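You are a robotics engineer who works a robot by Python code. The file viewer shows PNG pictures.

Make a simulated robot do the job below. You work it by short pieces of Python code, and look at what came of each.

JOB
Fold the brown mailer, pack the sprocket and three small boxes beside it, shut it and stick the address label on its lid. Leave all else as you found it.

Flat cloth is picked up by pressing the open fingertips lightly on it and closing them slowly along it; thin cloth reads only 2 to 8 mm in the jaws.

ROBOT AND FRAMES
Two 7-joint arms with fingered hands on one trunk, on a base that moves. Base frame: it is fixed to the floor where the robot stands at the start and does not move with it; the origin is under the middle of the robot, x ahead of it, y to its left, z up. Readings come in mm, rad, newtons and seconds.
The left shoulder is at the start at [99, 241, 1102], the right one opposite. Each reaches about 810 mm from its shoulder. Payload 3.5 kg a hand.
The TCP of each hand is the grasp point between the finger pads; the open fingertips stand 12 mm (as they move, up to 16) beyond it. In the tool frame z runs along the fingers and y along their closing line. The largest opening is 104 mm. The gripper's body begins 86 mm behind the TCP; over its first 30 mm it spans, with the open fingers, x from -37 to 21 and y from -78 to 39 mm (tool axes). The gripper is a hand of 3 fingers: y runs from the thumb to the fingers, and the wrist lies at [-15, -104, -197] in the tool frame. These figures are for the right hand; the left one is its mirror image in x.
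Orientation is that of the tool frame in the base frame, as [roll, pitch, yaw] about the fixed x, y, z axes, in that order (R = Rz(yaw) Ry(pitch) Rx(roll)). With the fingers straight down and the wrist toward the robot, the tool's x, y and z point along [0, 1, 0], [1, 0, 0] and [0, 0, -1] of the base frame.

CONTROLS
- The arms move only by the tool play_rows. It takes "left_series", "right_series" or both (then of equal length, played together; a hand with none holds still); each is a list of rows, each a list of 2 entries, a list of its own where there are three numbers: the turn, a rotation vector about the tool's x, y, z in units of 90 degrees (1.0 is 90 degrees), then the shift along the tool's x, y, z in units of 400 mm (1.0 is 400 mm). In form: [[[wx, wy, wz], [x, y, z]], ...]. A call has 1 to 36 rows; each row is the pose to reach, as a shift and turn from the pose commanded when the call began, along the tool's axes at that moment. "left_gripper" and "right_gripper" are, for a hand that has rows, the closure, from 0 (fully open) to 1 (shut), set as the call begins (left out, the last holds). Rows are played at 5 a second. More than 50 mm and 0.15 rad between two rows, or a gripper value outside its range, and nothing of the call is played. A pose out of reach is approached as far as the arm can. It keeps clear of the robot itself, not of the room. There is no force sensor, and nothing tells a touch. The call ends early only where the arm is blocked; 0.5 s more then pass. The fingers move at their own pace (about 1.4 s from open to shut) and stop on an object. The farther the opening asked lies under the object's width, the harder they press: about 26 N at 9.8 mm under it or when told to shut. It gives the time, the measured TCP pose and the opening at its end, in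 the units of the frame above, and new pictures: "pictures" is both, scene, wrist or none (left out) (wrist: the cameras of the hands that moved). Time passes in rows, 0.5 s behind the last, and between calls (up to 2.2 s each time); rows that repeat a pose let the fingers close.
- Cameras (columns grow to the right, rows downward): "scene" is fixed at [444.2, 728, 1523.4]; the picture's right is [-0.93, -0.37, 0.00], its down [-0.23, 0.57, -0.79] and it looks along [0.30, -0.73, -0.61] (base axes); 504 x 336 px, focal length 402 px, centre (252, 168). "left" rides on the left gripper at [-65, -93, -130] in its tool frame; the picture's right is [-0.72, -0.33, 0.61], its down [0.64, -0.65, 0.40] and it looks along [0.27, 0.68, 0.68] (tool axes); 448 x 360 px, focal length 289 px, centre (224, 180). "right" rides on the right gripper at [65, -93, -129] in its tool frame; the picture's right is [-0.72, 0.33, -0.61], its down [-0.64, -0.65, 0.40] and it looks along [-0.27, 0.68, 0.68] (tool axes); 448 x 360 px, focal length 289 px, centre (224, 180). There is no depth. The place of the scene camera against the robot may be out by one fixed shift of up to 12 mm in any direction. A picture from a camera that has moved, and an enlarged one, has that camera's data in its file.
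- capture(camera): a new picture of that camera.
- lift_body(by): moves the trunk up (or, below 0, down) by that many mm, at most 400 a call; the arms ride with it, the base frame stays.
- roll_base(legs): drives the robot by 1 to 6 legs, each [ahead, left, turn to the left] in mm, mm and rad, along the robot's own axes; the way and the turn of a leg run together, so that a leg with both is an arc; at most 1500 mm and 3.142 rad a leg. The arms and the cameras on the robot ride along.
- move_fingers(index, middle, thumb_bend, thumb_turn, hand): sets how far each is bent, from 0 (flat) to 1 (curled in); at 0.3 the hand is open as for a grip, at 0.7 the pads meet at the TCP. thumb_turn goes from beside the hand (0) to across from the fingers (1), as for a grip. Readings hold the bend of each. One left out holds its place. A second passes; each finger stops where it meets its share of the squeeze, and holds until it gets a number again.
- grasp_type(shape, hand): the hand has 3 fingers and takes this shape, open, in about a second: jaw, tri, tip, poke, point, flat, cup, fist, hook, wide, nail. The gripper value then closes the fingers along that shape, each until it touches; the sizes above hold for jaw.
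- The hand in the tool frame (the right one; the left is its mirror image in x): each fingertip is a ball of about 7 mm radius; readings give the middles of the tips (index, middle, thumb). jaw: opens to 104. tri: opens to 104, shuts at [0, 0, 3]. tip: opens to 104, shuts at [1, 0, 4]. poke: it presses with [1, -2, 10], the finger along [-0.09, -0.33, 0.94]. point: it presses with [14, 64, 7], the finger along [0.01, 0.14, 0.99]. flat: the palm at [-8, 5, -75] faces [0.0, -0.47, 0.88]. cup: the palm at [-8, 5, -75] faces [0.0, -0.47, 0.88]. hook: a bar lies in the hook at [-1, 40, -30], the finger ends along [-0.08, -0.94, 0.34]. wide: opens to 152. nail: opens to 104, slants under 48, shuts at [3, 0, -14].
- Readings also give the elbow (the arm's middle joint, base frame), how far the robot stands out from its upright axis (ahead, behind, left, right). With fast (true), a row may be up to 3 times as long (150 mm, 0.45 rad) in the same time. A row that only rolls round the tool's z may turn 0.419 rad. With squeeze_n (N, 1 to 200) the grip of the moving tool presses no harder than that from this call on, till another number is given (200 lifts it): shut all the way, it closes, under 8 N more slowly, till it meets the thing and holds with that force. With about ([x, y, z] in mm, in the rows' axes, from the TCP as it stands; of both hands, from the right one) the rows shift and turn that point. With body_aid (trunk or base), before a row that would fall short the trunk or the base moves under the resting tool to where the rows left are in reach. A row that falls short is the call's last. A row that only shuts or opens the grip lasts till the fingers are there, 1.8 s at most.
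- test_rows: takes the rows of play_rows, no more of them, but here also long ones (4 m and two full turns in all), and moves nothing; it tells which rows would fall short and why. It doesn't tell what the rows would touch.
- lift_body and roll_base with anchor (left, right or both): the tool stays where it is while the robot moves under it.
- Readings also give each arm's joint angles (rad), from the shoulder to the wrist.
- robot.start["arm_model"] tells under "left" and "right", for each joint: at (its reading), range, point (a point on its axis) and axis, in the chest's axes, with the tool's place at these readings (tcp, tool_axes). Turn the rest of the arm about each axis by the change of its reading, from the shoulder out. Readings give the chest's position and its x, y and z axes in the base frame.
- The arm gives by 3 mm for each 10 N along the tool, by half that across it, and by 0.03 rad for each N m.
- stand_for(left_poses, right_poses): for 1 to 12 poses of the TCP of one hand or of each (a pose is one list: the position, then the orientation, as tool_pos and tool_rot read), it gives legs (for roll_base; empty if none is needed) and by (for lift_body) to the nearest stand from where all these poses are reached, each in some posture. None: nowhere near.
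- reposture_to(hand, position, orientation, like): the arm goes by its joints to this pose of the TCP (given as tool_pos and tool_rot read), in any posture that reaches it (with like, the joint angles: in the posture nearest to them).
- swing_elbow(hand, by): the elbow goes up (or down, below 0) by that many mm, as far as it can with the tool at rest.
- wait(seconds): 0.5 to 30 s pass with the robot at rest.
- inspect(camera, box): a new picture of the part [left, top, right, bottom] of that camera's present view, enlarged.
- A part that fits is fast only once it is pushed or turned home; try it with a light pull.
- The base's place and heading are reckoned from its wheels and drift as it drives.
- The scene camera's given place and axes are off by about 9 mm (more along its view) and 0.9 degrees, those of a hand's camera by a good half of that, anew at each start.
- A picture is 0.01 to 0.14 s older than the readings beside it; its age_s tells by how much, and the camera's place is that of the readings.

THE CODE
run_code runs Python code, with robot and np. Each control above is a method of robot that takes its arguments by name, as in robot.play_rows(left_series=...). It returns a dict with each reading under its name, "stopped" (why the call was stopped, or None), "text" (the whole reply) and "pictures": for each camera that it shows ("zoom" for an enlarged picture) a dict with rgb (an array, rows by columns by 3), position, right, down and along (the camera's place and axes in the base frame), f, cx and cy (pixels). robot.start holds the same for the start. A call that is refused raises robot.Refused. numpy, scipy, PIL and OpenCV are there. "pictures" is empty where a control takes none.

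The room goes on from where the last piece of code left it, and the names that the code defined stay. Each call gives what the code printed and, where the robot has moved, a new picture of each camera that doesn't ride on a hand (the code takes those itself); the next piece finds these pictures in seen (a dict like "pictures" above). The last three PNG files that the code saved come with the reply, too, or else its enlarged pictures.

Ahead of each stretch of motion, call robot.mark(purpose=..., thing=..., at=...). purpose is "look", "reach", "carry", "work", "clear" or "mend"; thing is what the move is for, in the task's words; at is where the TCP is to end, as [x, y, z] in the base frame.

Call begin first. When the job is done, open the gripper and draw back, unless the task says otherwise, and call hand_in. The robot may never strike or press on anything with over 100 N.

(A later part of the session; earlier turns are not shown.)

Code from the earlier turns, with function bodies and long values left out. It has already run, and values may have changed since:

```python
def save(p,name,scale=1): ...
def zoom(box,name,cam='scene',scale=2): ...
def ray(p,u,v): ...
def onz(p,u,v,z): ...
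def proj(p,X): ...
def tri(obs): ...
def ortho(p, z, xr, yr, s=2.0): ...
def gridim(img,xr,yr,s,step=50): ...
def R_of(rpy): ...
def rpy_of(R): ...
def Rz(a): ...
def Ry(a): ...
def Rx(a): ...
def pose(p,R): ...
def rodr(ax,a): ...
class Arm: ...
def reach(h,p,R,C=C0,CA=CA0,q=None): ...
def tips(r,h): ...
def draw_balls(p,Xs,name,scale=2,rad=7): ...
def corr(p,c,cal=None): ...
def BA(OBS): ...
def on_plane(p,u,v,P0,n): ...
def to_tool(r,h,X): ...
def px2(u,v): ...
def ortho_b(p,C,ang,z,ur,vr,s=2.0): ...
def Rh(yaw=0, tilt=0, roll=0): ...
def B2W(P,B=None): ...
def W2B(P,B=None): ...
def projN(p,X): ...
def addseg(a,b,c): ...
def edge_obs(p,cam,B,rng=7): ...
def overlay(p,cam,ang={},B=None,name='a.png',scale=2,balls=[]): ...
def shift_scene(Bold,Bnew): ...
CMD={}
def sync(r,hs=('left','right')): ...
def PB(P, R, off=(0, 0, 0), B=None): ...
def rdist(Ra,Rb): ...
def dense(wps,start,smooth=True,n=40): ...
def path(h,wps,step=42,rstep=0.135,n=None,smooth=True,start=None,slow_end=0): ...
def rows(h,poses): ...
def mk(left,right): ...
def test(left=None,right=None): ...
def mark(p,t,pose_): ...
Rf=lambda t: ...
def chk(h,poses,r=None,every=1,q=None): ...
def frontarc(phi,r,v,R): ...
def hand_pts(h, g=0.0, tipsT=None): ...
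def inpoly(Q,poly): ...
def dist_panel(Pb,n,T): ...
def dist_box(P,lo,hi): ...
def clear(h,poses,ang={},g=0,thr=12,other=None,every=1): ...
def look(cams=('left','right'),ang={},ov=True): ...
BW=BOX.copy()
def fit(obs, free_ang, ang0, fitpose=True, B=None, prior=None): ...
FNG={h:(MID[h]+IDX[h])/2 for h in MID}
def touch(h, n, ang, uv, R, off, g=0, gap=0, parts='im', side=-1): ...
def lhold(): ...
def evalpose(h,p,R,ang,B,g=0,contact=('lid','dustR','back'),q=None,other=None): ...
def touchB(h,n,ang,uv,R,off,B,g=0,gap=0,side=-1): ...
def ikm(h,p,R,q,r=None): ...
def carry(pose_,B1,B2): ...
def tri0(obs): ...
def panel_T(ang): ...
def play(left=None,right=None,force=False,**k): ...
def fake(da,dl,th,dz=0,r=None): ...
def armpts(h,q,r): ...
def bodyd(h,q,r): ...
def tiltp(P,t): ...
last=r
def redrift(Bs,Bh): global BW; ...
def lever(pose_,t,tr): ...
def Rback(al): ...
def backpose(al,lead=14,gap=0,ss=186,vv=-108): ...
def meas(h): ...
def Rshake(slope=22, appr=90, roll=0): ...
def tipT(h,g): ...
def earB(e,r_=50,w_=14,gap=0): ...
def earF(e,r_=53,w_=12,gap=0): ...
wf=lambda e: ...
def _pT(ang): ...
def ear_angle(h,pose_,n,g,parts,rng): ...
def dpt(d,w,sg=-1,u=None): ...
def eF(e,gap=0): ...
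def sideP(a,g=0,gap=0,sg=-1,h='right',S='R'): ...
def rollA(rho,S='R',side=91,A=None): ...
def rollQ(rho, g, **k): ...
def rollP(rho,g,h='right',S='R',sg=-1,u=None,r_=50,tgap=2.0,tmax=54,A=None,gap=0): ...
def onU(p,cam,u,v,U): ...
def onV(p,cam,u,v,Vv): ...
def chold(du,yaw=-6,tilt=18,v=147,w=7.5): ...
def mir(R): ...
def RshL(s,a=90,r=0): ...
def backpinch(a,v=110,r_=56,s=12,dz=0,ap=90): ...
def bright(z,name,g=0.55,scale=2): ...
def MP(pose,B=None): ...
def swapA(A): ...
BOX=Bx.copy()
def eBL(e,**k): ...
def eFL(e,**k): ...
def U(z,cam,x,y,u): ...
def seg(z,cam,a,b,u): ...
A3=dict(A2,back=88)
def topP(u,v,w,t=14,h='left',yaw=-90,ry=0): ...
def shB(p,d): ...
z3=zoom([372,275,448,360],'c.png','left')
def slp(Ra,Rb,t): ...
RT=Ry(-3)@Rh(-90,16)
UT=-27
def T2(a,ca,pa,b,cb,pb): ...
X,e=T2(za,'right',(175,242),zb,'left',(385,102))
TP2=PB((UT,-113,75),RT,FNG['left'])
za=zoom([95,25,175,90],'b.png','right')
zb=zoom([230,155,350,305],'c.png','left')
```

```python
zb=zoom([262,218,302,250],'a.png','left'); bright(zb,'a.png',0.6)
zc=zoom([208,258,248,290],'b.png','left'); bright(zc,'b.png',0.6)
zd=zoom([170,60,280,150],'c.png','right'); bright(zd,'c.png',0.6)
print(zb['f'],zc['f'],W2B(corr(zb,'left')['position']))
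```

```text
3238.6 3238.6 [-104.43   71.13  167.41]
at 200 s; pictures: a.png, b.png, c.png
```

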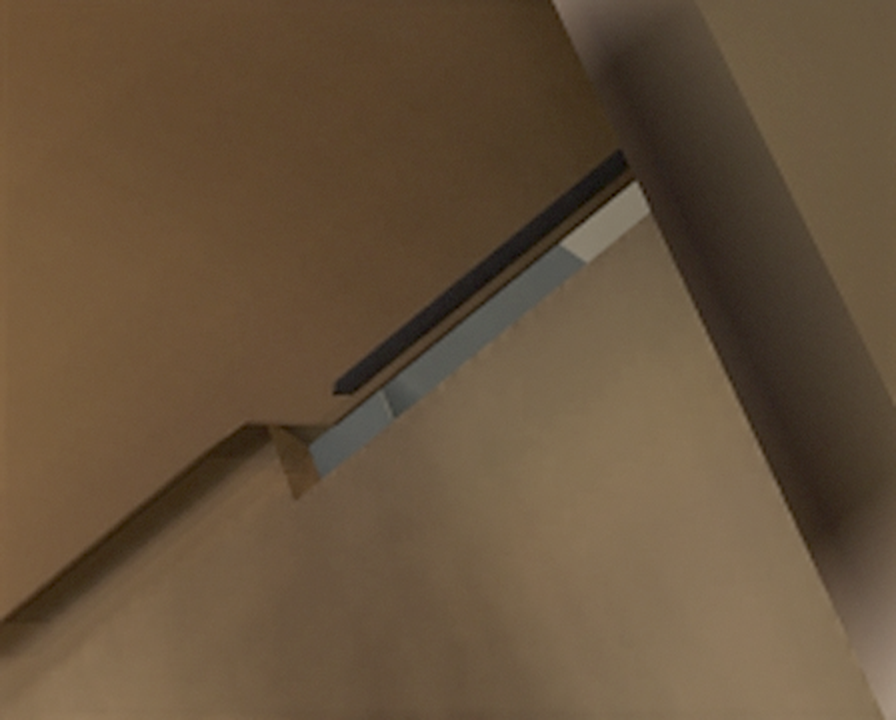

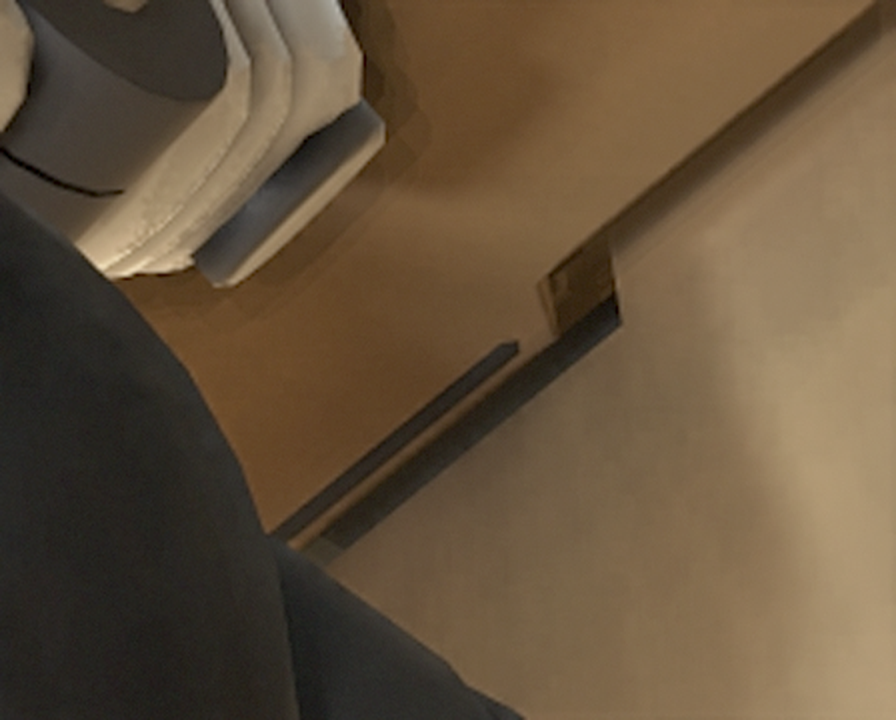

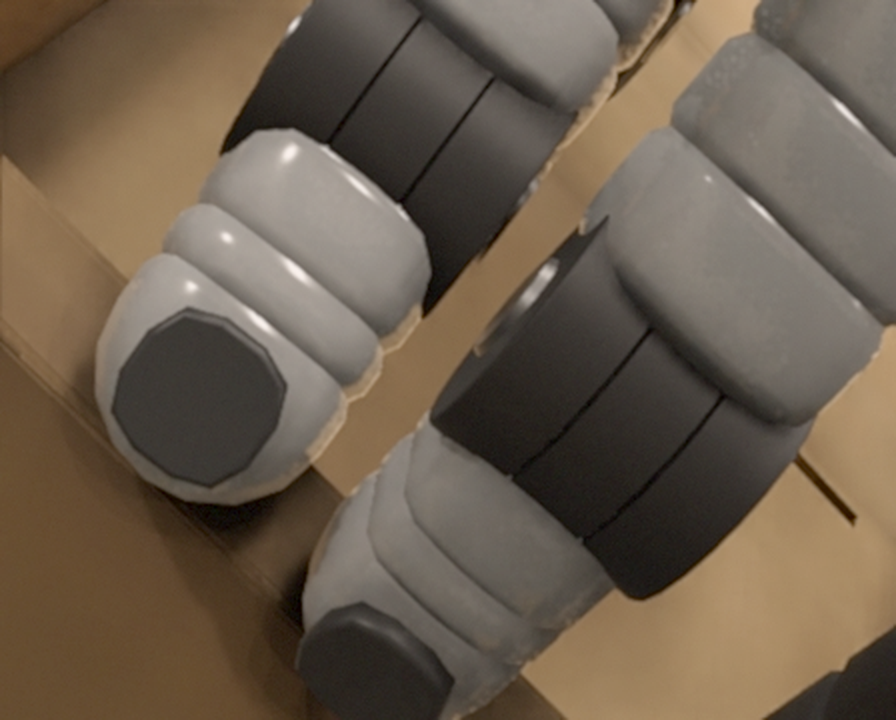

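```python
def rel(z,cam,lip,pts):
    c=corr(z,cam); Rb=Rz(-BOX[2]); ob=W2B(c['position'])
    def dd(p): return Rb@ray(c,p[0]/2,p[1]/2)[1]
    L=[ob+dd(p)*(0-ob[2])/dd(p)[2] for p in lip]; L=np.array(L); e=(L[1]-L[0]); e/=np.linalg.norm(e); n=np.cross([0,0,1],e); n*=-np.sign(n[1])
    out={}
    for k,p in pts.items():
        d=dd(p); X=ob+d*(0-ob[2])/d[2]; a=(X-L[0])@n; s=(d@n)/-d[2]; out[k]=(a,s); print(' ',k,'dv = %.2f - %.2f w'%(a,s),'u %.1f'%X[0])
    print(' lip',L.round(1).tolist()); return out
o1=rel(z3,'left',[(383,247),(610,480)],{'sh':(622,452),'sh2':(409,228),'bead':(587,434),'bead2':(425,260)})
o2=rel(zc,'left',[(620,325),(345,548)],{'sh':(540,282),'bead':(512,348),'tip':(556,337),'farb':(615,295),'fart':(612,240)})
o3=rel(zb,'left',[(297,498),(648,214)],{'sh':(247,423),'bead':(345,384),'tip':(337,423)})
for k in ('sh','bead'):
    w=(o1[k][0]-o2[k][0])/(o1[k][1]-o2[k][1]); print(k,'w',w,'dv',o2[k][0]-o2[k][1]*w)
```

```text
sh dv = 7.74 - 2.20 w u 23.0
  sh2 dv = 9.45 - 2.21 w u 53.4
  bead dv = 4.30 - 2.17 w u 25.8
  bead2 dv = 6.13 - 2.19 w u 49.1
 lip [[51.7, -109.9, 0.0], [20.8, -111.5, 0.0]]
  sh dv = 4.91 - 1.09 w u 27.4
  bead dv = 2.93 - 1.08 w u 29.5
  tip dv = 1.80 - 1.07 w u 27.1
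  farb dv = 1.53 - 1.07 w u 23.7
  fart dv = 4.13 - 1.08 w u 23.2
 lip [[23.7, -110.4, 0.0], [40.4, -110.9, 0.0]]
  sh dv = 4.94 - 1.09 w u -25.0
  bead dv = 3.18 - 1.08 w u -29.5
  tip dv = 1.80 - 1.07 w u -28.5
 lip [[-25.7, -109.0, 0.0], [-43.6, -108.4, 0.0]]
sh w 2.5581432434283156 dv 2.1250574026940194
bead w 1.251113532137448 dv 1.5812948777983096
at 200 s; pictures: none, as the robot has not moved
```

```python
def rotB(B,piv,ang,d=(0,0)):
    c=B2W((piv[0],piv[1],0),B); p=c+Rz(ang)@(np.array([B[0],B[1],B[3]])-c)+Rz(B[2])@np.array([d[0],d[1],0]); return np.array([p[0],p[1],B[2]+ang,B[3]])
B2=rotB(BOX,(0,110),7.5); print(B2,W2B([B2[0],B2[1],B2[3]],BW), 'edge at right wall u=',[round(W2B(B2W((u,-115,0),B2),BW)[0]) for u in (-40,-30)],[round(W2B(B2W((u,250,0),B2),BW)[0]) for u in (-56,0)])
RT=Ry(-3)@Rh(-90,3); UT=-31
TP1=PB((UT,-112.5,97),RT,FNG['left'])
clear('left',[TP1,PB((UT,-112.5,80),RT,FNG['left'])],A3,g=0,thr=16,other=([CMD['right']],0.93))
Ru=shB(CMD['right'],(0,0,4))
Bs=[rotB(BOX,(0,110),a) for a in (0,2.5,5,7.5)]
lp=[PB((UT+2,-114,94),Ry(-3)@Rh(-90,10),FNG['left'])]+[carry(TP1,BOX,b) for b in Bs]; rp=[CMD['right']]+[carry(Ru,BOX,b) for b in Bs]
test(left=lp,right=rp); chk('left',lp[-1:]); chk('right',rp[-1:])
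```

```text
[ 574.08 -253.94   13.74  852.8 ] [-97.21 -65.06   0.  ] edge at right wall u= [-120, -110] [-189, -133]
l 0 ['sideR/i 14', 'stripR/i 11', 'rollR/i 12']
l 1 ['earFR/i 1', 'sideR/i -2', 'stripR/i -6', 'rollR/i -5', 'hand/m 16']
TEST 5 5 every row is in reach
left fingertips at the last pose, as now bent (base frame): [[563.0, -376.0, 953.0], [580.0, -373.0, 953.0], [541.0, -257.0, 947.0]]
right fingertips at the last pose, as now bent (base frame): [[619.0, -356.0, 881.0], [637.0, -351.0, 883.0], [628.0, -372.0, 880.0]]
0 tcp [-12. -57.  97.] wrist [-22.  57. 289.] elb [-139.  309.  255.] q [ 1.03  0.23 -1.26  1.67  1.09 -1.06 -0.26] m0.64 j2 
0 tcp [  56. -111.   30.] wrist [  87. -226.  219.] elb [-121. -389.  312.] q [ 1.18  0.7  -1.51  1.37 -1.16  0.93  1.86] m1.05 j3
at 200 s; pictures: scene
```

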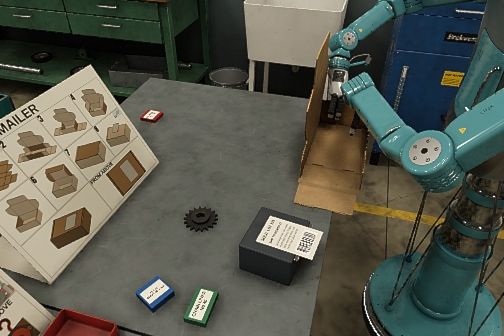

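```python
mark('mend','brown mailer',rp[-1])
r=play(left=lp,right=rp); BOX=B2.copy()
V=look(('left','right'),A3); za=zoom([95,25,175,90],'c.png','right'); bright(za,'c.png',0.6)
```

```text
left n 5 tcpB [-12.05 -57.69  99.  ] errB [-0.11 -0.36  1.53] rot err 0.002 open 99.1 tipsB [[-10.1, -117.9, 98.3], [7.3, -115.1, 98.4], [-19.7, 0.9, 94.0]] q [1.023, 0.232, -1.243, 1.681, 1.087, -1.077, -0.253]
right n 5 tcpB [  56.95 -111.21   29.3 ] errB [ 0.68 -0.66 -0.7 ] rot err 0.005 open 10.7 tipsB [[48.8, -105.7, 27.1], [68.2, -102.8, 30.0], [56.5, -121.8, 27.1]] q [1.192, 0.71, -1.527, 1.384, -1.15, 0.915, 1.862]
at 201 s; pictures: scene, a.png, b.png, c.png
```

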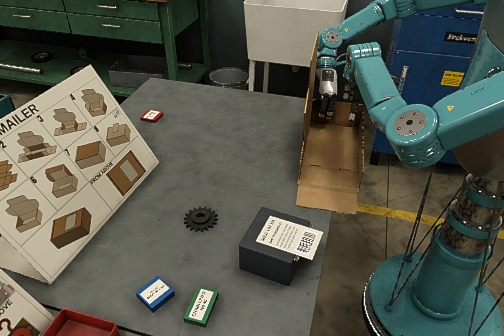

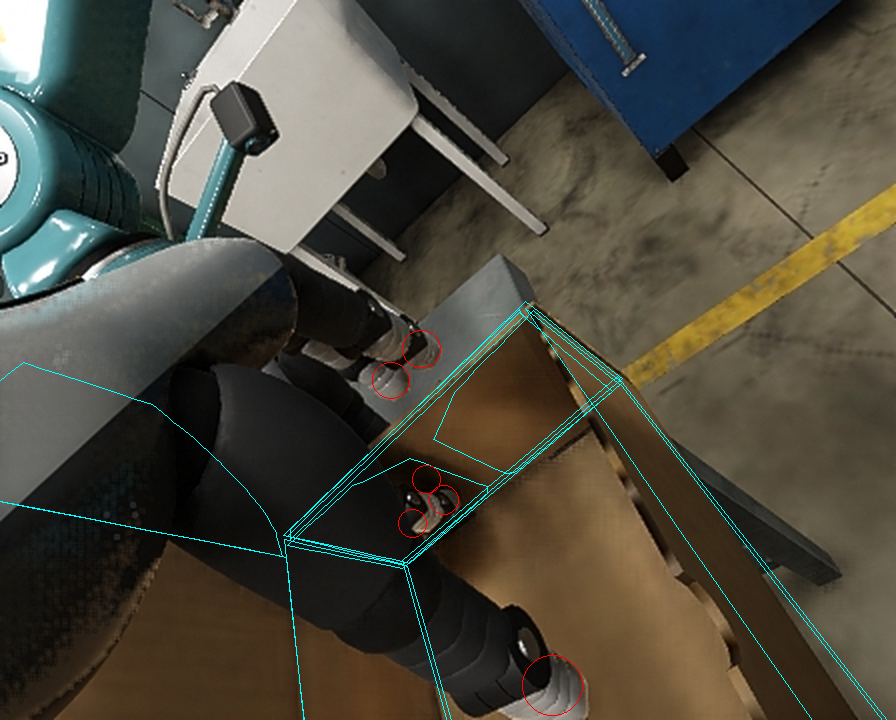

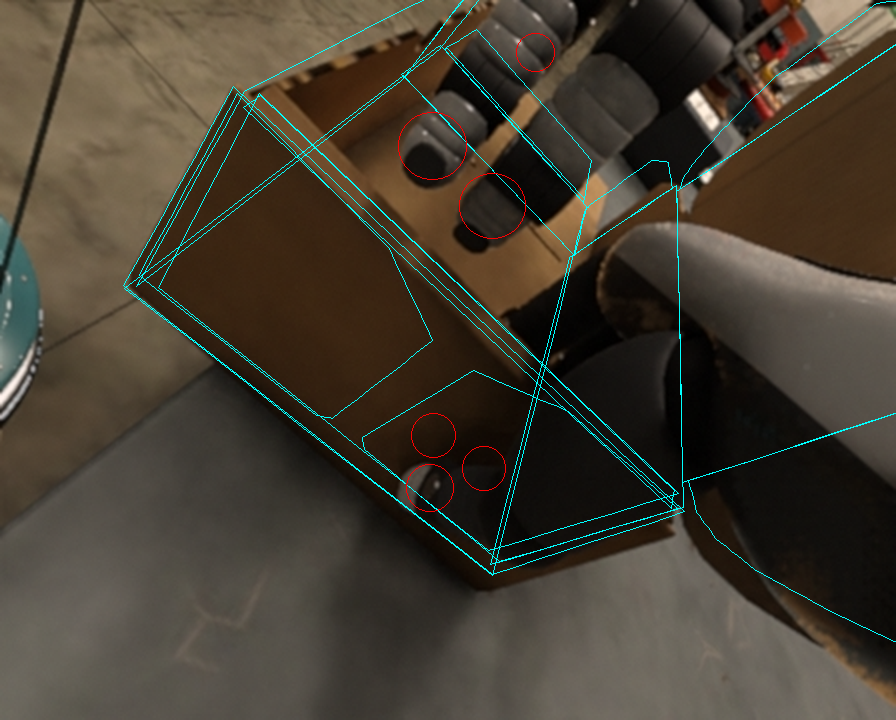

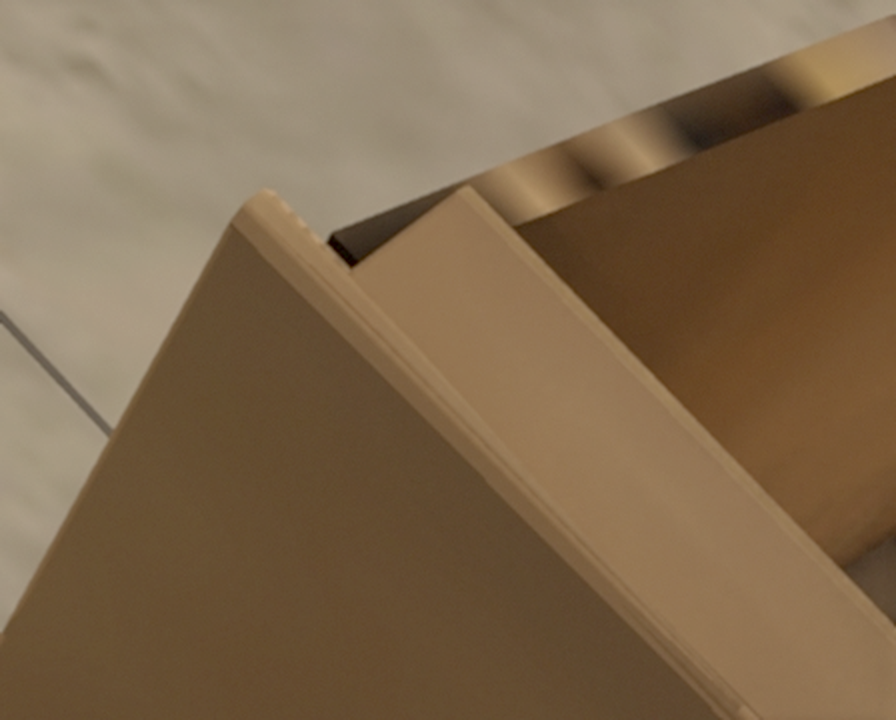

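```python
save(V['left'],'a.png',2); save(V['right'],'b.png',2); zb=zoom([170,130,330,260],'c.png','left'); bright(zb,'c.png',0.6)
```

```text
at 201 s; pictures: a.png, b.png, c.png
```

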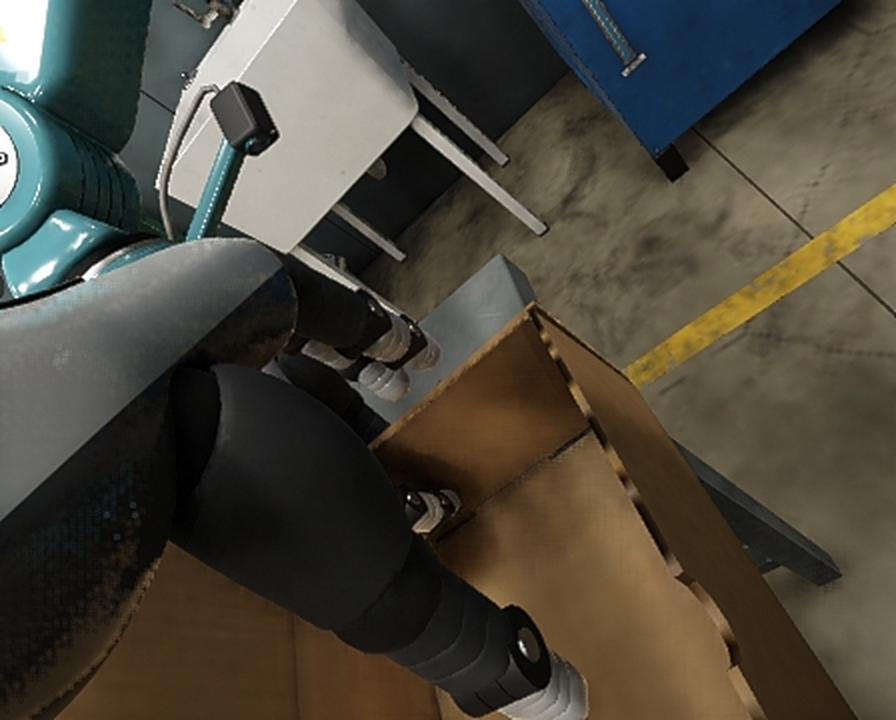

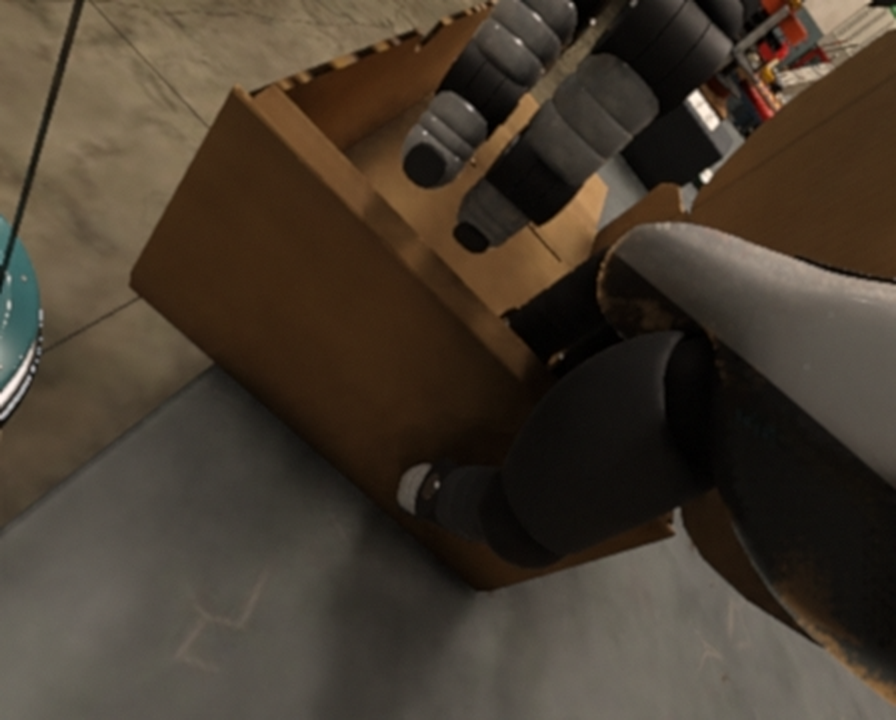

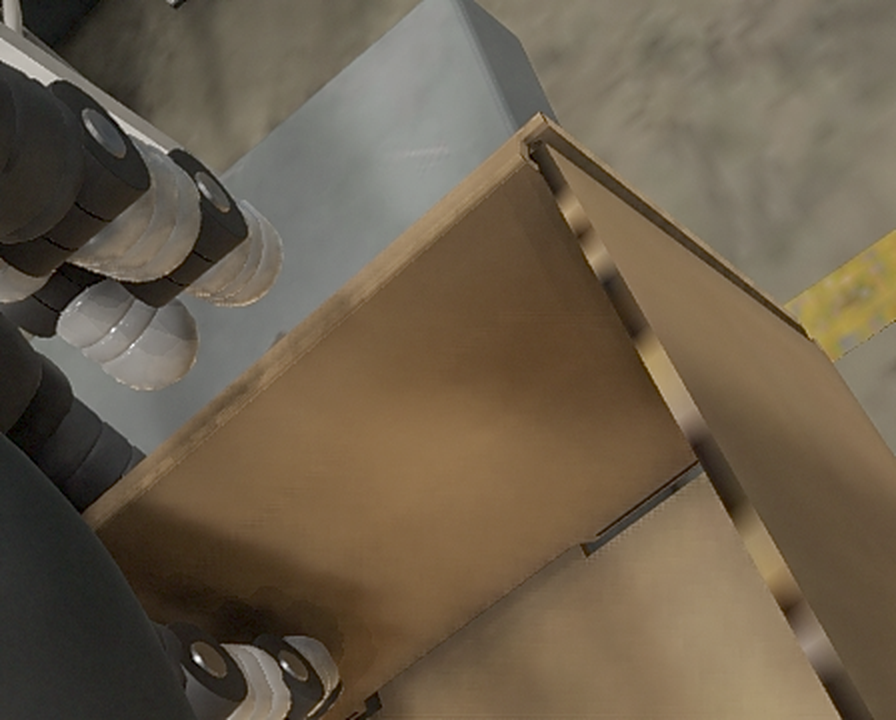

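```python
pr=V['right']
obs=[(zb,'left',587,558,'base',(-24,-109.4)),(zb,'left',382,708,'base',(24,-109.4)),(zb,'left',812,338,'sideR',(-77.5,-119,-1.3)),(zb,'left',542,116,'sideR',(-77.5,-196,-1.3)),
(pr,'right',130,284,'sideR',(-77.5,-119,-2.7)),(pr,'right',484,591,'sideR',(77.5,-119,-2.7)),(pr,'right',235,88,'sideR',(-77.5,-196,-2)),(pr,'right',674,534,'sideR',(77.5,-196,-2.7)),(pr,'right',561,261,'base',(56,111.5))]
Bx,Af=fit(obs,['sideR'],A3); BOX=Bx.copy()
X,e=T2(za,'right',(466,189),zb,'left',(521,148)); print('ridge front',W2B(X),e)
X,e=T2(za,'right',(260,192),zb,'left',(542,116)); print('wall top',W2B(X),e)
print(W2B(tips(last,'left')).round(1).tolist(),W2B(tips(last,'right')).round(1).tolist())
# ridge line from the two views
def linept(a,ca,p1,p2,b,cb,q):
    o,d1=ray(corr(a,ca),p1[0]/2,p1[1]/2); _,d2=ray(corr(a,ca),p2[0]/2,p2[1]/2); n=np.cross(d1,d2)
    o2,d=ray(corr(b,cb),q[0]/2,q[1]/2); return o2+d*((o-o2)@n)/(d@n)
for q in ((521,148),(300,344),(100,524)): print(W2B(linept(pr,'right',(273,87),(502,325),zb,'left',q)))
```

```text
B [ 580.32 -252.59    9.73  852.8 ] in table frame [-90.87 -64.3    0.  ] 4.257439158464279 {'sideR': 89.6} res [-1.14  0.46 -0.07 -0.26 -0.55 -0.1  -0.09  0.85 -0.99 -2.05 -0.23  0.1  -0.62 -1.23  0.48  0.47  2.15 -2.51]
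ridge front [ -73.06 -114.6    78.83] 2.4343311157493077
wall top [ -77.2  -120.06   75.61] 1.8035867456182457
[[-38.1, -117.4, 98.3], [-20.5, -115.7, 98.4], [-40.4, 1.8, 94.0]] [[21.5, -108.8, 27.1], [41.1, -107.1, 30.0], [28.2, -125.4, 27.1]]
[ -74.19 -115.08   78.78]
[ -31.46 -114.74   78.46]
[  12.93 -114.14   77.96]
at 201 s; pictures: none, as the robot has not moved
```

```python
TPa=PB((-29,-113.3,88),RT,FNG['left']); TP2=PB((-29,-113,72),RT,FNG['left'])
mark('work','brown mailer: top of right wall',TP2)
r=play(left=[TPa]+path('left',[TP2],start=TPa,n=3))
za0=zoom([95,25,175,90],'a.png','right'); bright(za0,'a.png',0.6)
r=play(right=[CMD['right']]*2,rg=1.0,squeeze_n=3)
print(W2B(tips(last,'left')).round(1).tolist(),W2B(meas('left')[0])-W2B(CMD['left'][0]))
za=zoom([95,25,175,90],'b.png','right'); bright(za,'b.png',0.6)
zb=zoom([205,190,315,290],'c.png','left'); bright(zb,'c.png',0.6)
```

```text
left n 4 tcpB [-30.85 -57.93  80.6 ] errB [ 0.83 -3.09  8.13] rot err 0.027 open 97.0 tipsB [[-37.4, -118.5, 83.7], [-20.3, -119.2, 83.3], [-29.8, 2.4, 75.2]] q [1.0, 0.229, -1.246, 1.602, 1.164, -1.019, -0.424]
right n 2 tcpB [  28.04 -115.62   28.9 ] errB [-0.62 -1.5  -1.1 ] rot err 0.005 open 11.7 tipsB [[21.5, -106.8, 26.7], [38.4, -105.8, 27.6], [28.4, -127.6, 25.3]] q [1.19, 0.712, -1.529, 1.386, -1.152, 0.913, 1.862]
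[[-36.6, -118.6, 83.8], [-19.0, -117.9, 84.6], [-29.3, 1.4, 76.5]] [ 1.46 -4.12  9.93]
at 204 s; pictures: scene, a.png, b.png, c.png
```

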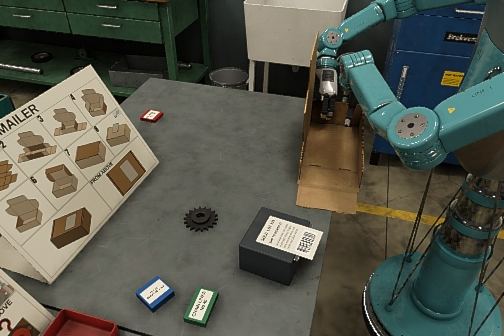

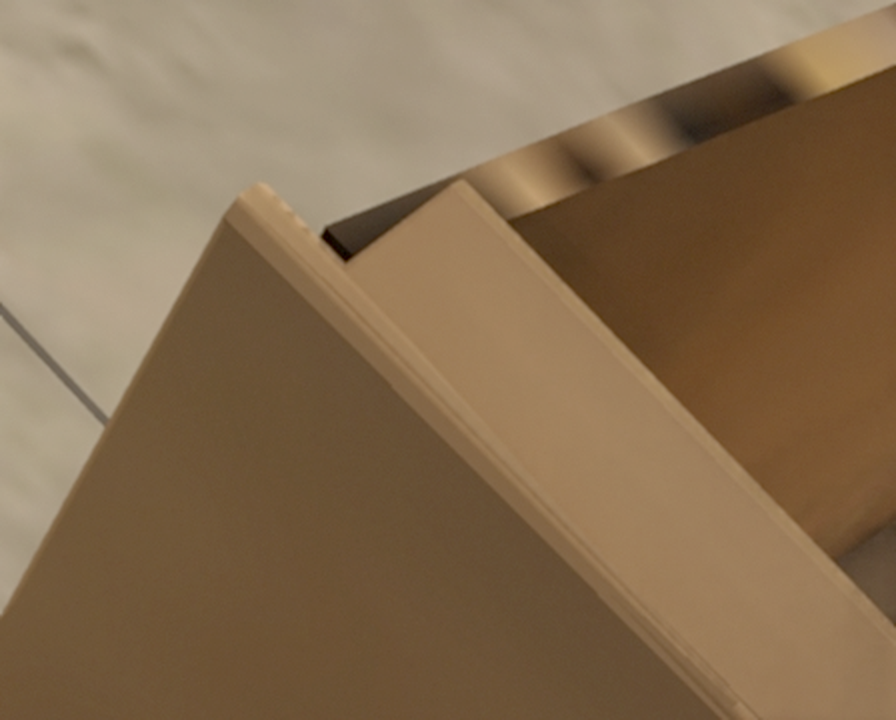

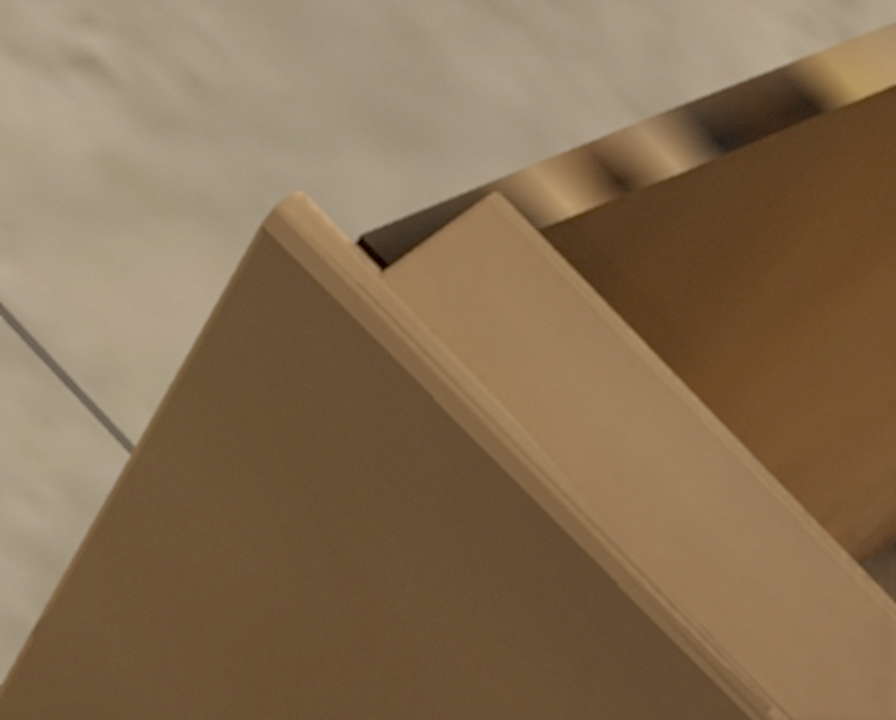

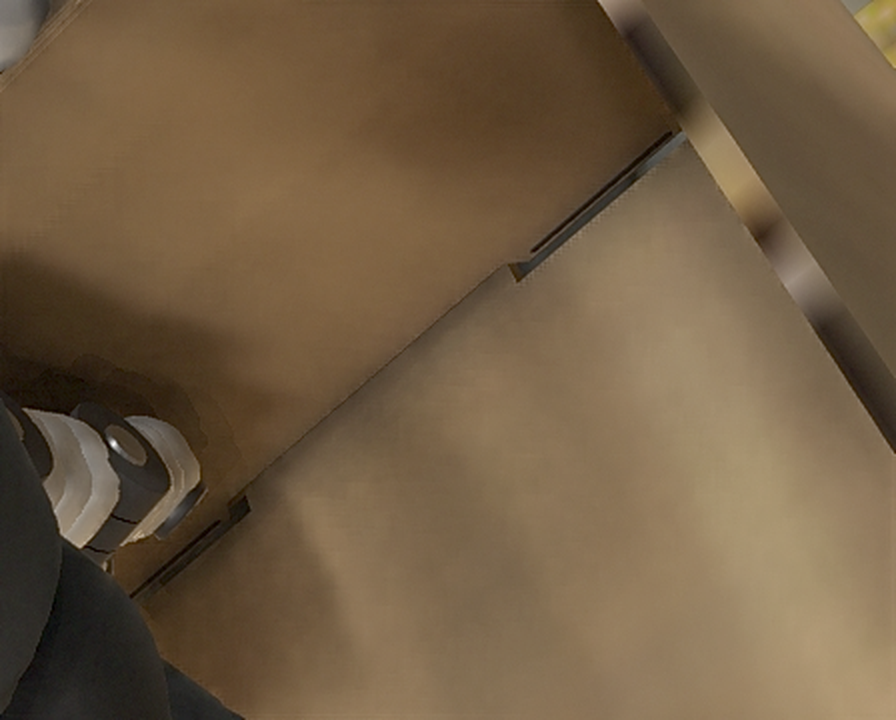

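```python
RT=Ry(-2)@Rh(-90,-4)
TPa=PB((-31,-110.5,90),RT,FNG['left'])
clear('left',[PB((-31,-110.5,80),RT,FNG['left'])],A3,g=0,thr=16,other=([CMD['right']],0.93))
mark('mend','brown mailer: top of right wall',TPa)
r=play(left=path('left',[PB((-30,-112,86),Ry(-3)@Rh(-90,1),FNG['left']),TPa],n=2),squeeze_n=200)
V=look(('left','right'),A3,ov=False); zb=zoom([170,130,330,260],'c.png','left'); bright(zb,'c.png',0.6); zd=zoom([110,30,290,175],'a.png','right'); bright(zd,'a.png',0.6)
print(W2B(tips(last,'right')).round(1).tolist(),last['right_opening'])
```

```text
l 0 ['earFR/i 2', 'sideR/i -0', 'stripR/i -5', 'rollR/i -5']
left n 2 tcpB [-34.76 -52.29 100.4 ] errB [-0.84  0.55  2.81] rot err 0.002 open 96.3 tipsB [[-40.1, -108.9, 93.5], [-23.5, -110.0, 92.6], [-35.4, 7.0, 102.6]] q [1.093, 0.173, -1.272, 1.599, 1.154, -1.185, -0.309]
[[23.9, -106.1, 26.4], [40.9, -104.4, 27.3], [30.3, -127.3, 25.1]] 7.2
at 208 s; pictures: scene, b.png, c.png, a.png
```

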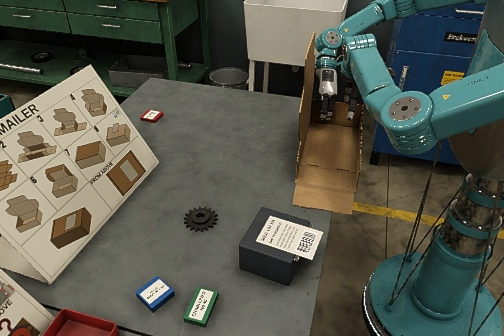

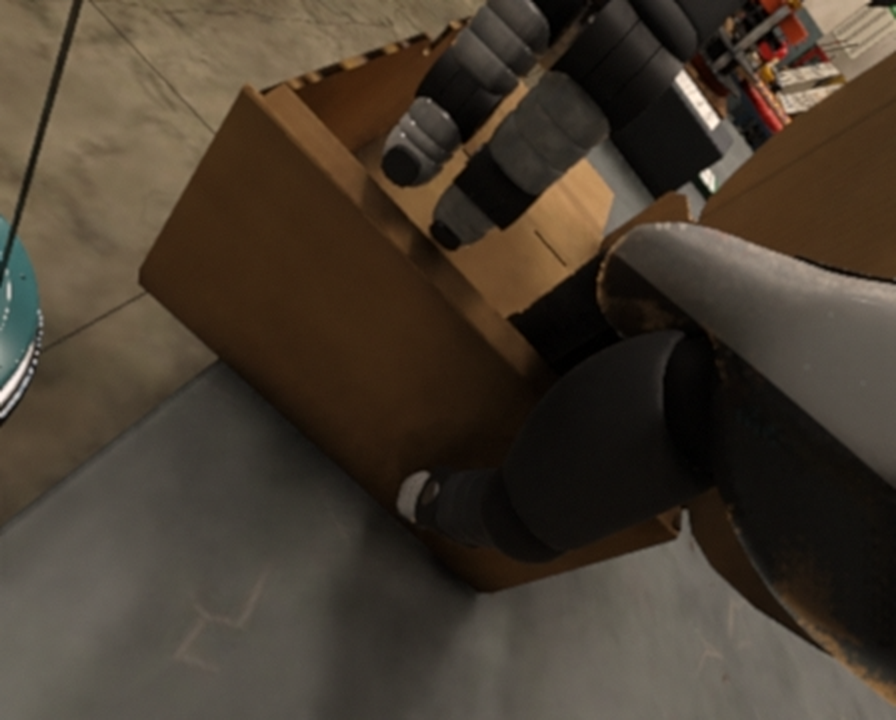

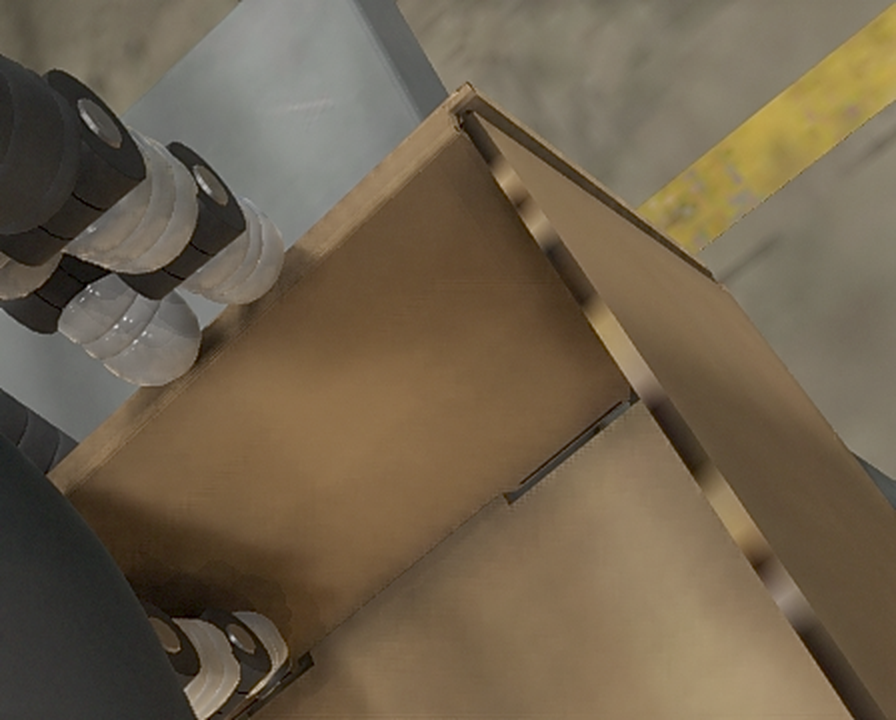

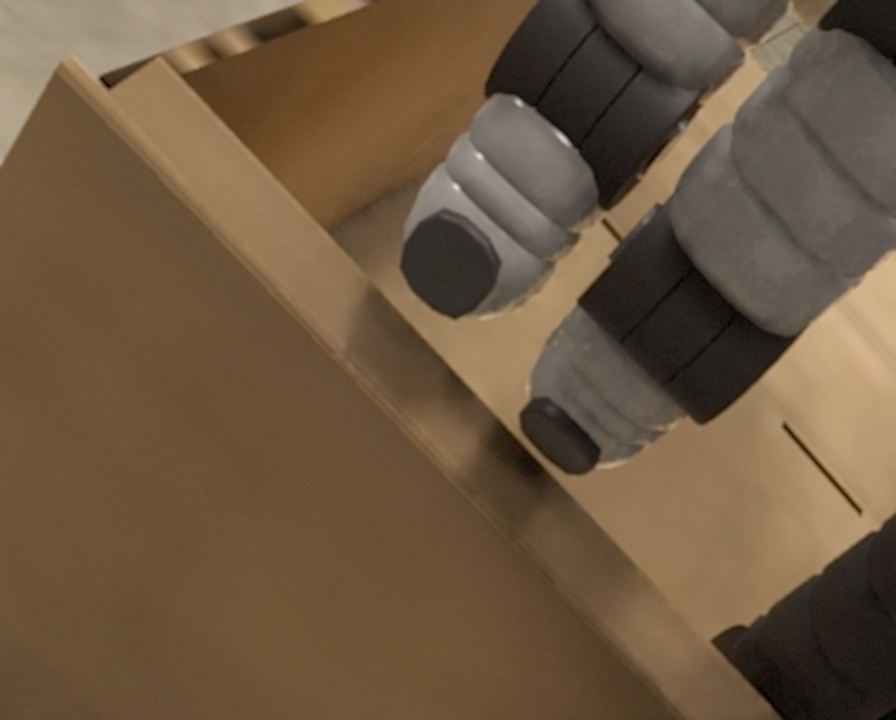

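```python
for q in ((450,112),(290,275),(62,488)): print(W2B(linept(zd,'right',(162,62),(708,645),zb,'left',q)))
print(W2B(tips(last,'left')).round(1).tolist())
c=corr(zd,'right'); print([ (proj(c,X)*2).round() for X in tips(last,'left')[:2]]); c=corr(zb,'left'); print([ (proj(c,X)*2).round() for X in tips(last,'left')[:2]])
# fingertip centres as seen
for pa,pb in (((462,250),(238,258)),((572,415),(155,340))):
    X,e=T2(zd,'right',pa,zb,'left',pb); print('tip seen',W2B(X),e)
```

```text
[ -74.15 -112.5    79.64]
[ -41.85 -111.94   78.81]
[   7.48 -112.82   78.66]
[[-40.1, -108.9, 93.5], [-23.5, -110.0, 92.6], [-35.4, 7.0, 102.6]]
[array([510., 200.]), array([628., 351.])]
[array([221., 262.]), array([140., 340.])]
tip seen [ -40.22 -112.14   88.41] 0.1958591185662072
tip seen [ -22.53 -113.9    86.32] 0.9910311647832102
at 208 s; pictures: none, as the robot has not moved
```

```python
TP2=PB((-31,-109.8,71),RT,FNG['left'])
mark('work','brown mailer: top of right wall',TP2)
r=play(left=path('left',[TP2],n=4))
print(W2B(tips(last,'right')).round(1).tolist(),last['right_opening'])
za=zoom([100,25,180,90],'b.png','right'); bright(za,'b.png',0.6); zd=zoom([110,30,290,175],'a.png','right'); bright(zd,'a.png',0.6)
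zb=zoom([195,170,315,280],'c.png','left'); bright(zb,'c.png',0.6)
```

```text
left n 4 tcpB [-33.23 -55.8   88.9 ] errB [ 0.69 -3.66 10.31] rot err 0.042 open 99.0 tipsB [[-38.9, -115.9, 84.9], [-21.9, -116.5, 85.1], [-33.0, 3.6, 89.5]] q [1.059, 0.18, -1.271, 1.585, 1.145, -1.133, -0.342]
[[22.7, -106.5, 27.2], [39.6, -104.8, 28.1], [29.1, -127.7, 25.9]] 7.1
at 210 s; pictures: scene, b.png, a.png, c.png
```

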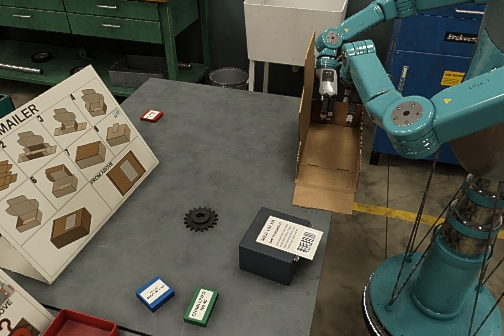

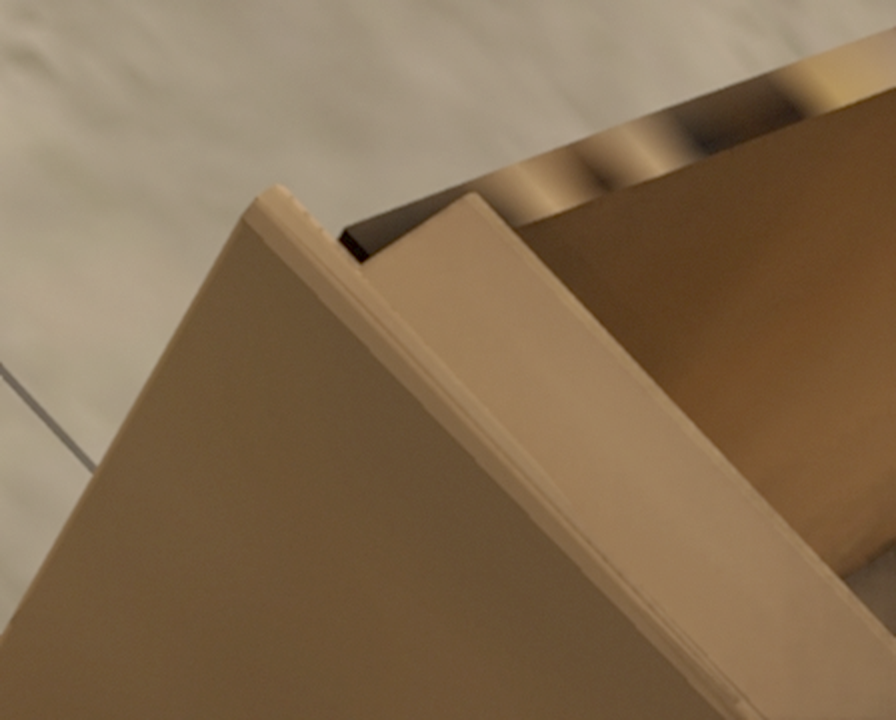

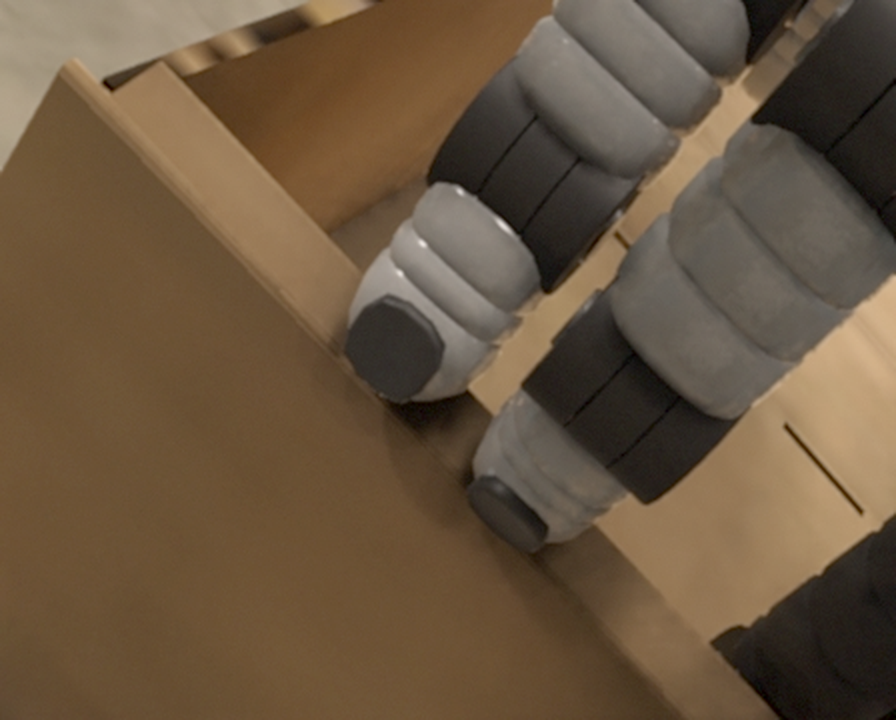

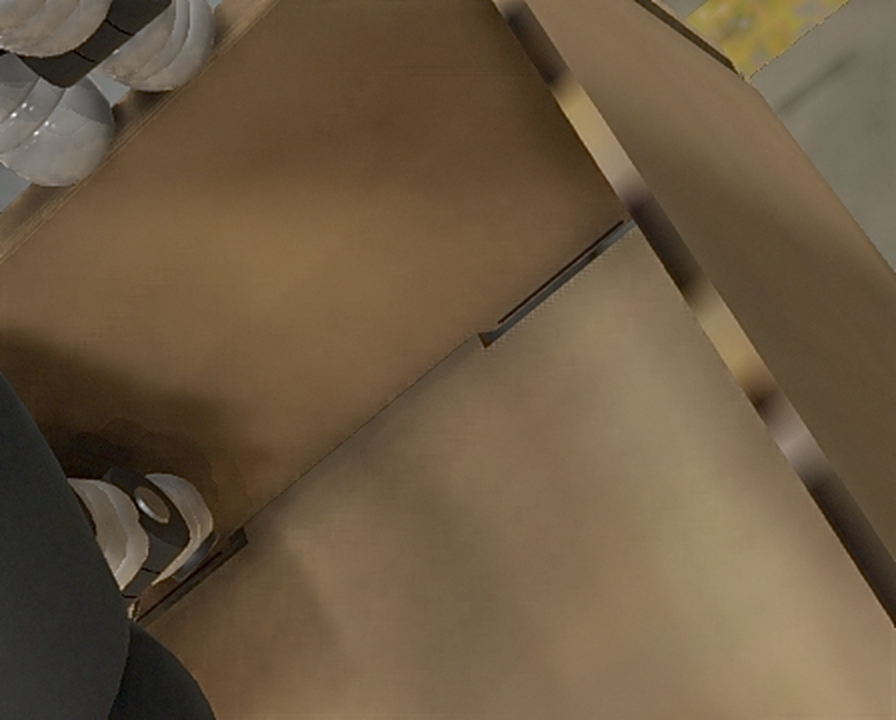

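```python
zb=zoom([252,196,292,228],'a.png','left'); bright(zb,'a.png',0.6)
seg(za,'right',(365,262),(470,194),-73.5); seg(za,'right',(0,638),(245,215),-77.5)
```

```text
[-108.3   71.6] [-101.8   73.6] len 6.8 ang 73.3
[-111.7   44.7] [-111.    70.9] len 26.2 ang 1.4
at 210 s; pictures: a.png
```

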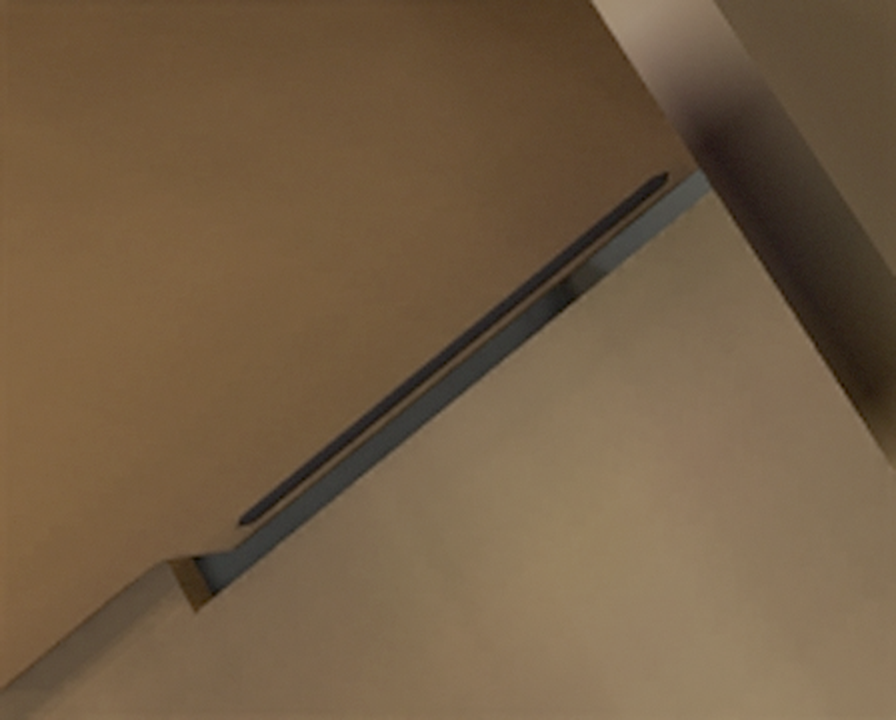

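```python
o3=rel(zb,'left',[(196,612),(710,191)],{'sh':(165,560),'sh_b':(0,688),'bead':(247,520),'bead2':(660,179),'tip':(232,550),'tip2':(695,172)})
```

```text
sh dv = 2.95 - 0.64 w u -23.8
  sh_b dv = 3.26 - 0.64 w u -14.2
  bead dv = 1.90 - 0.64 w u -27.9
  bead2 dv = 1.95 - 0.64 w u -51.0
  tip dv = 1.23 - 0.63 w u -26.6
  tip2 dv = 1.15 - 0.63 w u -52.4
 lip [[-23.8, -108.1, 0.0], [-52.4, -107.5, -0.0]]
at 210 s; pictures: none, as the robot has not moved
```

```python
TP3=PB((-31,-104,64),RT,FNG['left'])
r=play(left=path('left',[TP3],n=3))
print(W2B(tips(last,'right')).round(1).tolist(),last['right_opening'])
za=zoom([100,25,180,90],'b.png','right'); bright(za,'b.png',0.6); zd=zoom([110,30,290,175],'c.png','right'); bright(zd,'c.png',0.6)
zb=zoom([248,190,296,228],'a.png','left'); bright(zb,'a.png',0.6)
```

```text
left n 3 tcpB [-33.87 -53.66  86.9 ] errB [ 0.04 -7.31 15.31] rot err 0.066 open 99.1 tipsB [[-39.8, -113.8, 84.4], [-22.2, -114.8, 84.1], [-33.4, 5.7, 86.1]] q [1.058, 0.204, -1.281, 1.599, 1.157, -1.094, -0.353]
[[22.6, -106.7, 27.1], [39.5, -105.0, 28.0], [29.1, -127.2, 26.2]] 7.5
at 211 s; pictures: scene, b.png, c.png, a.png
```

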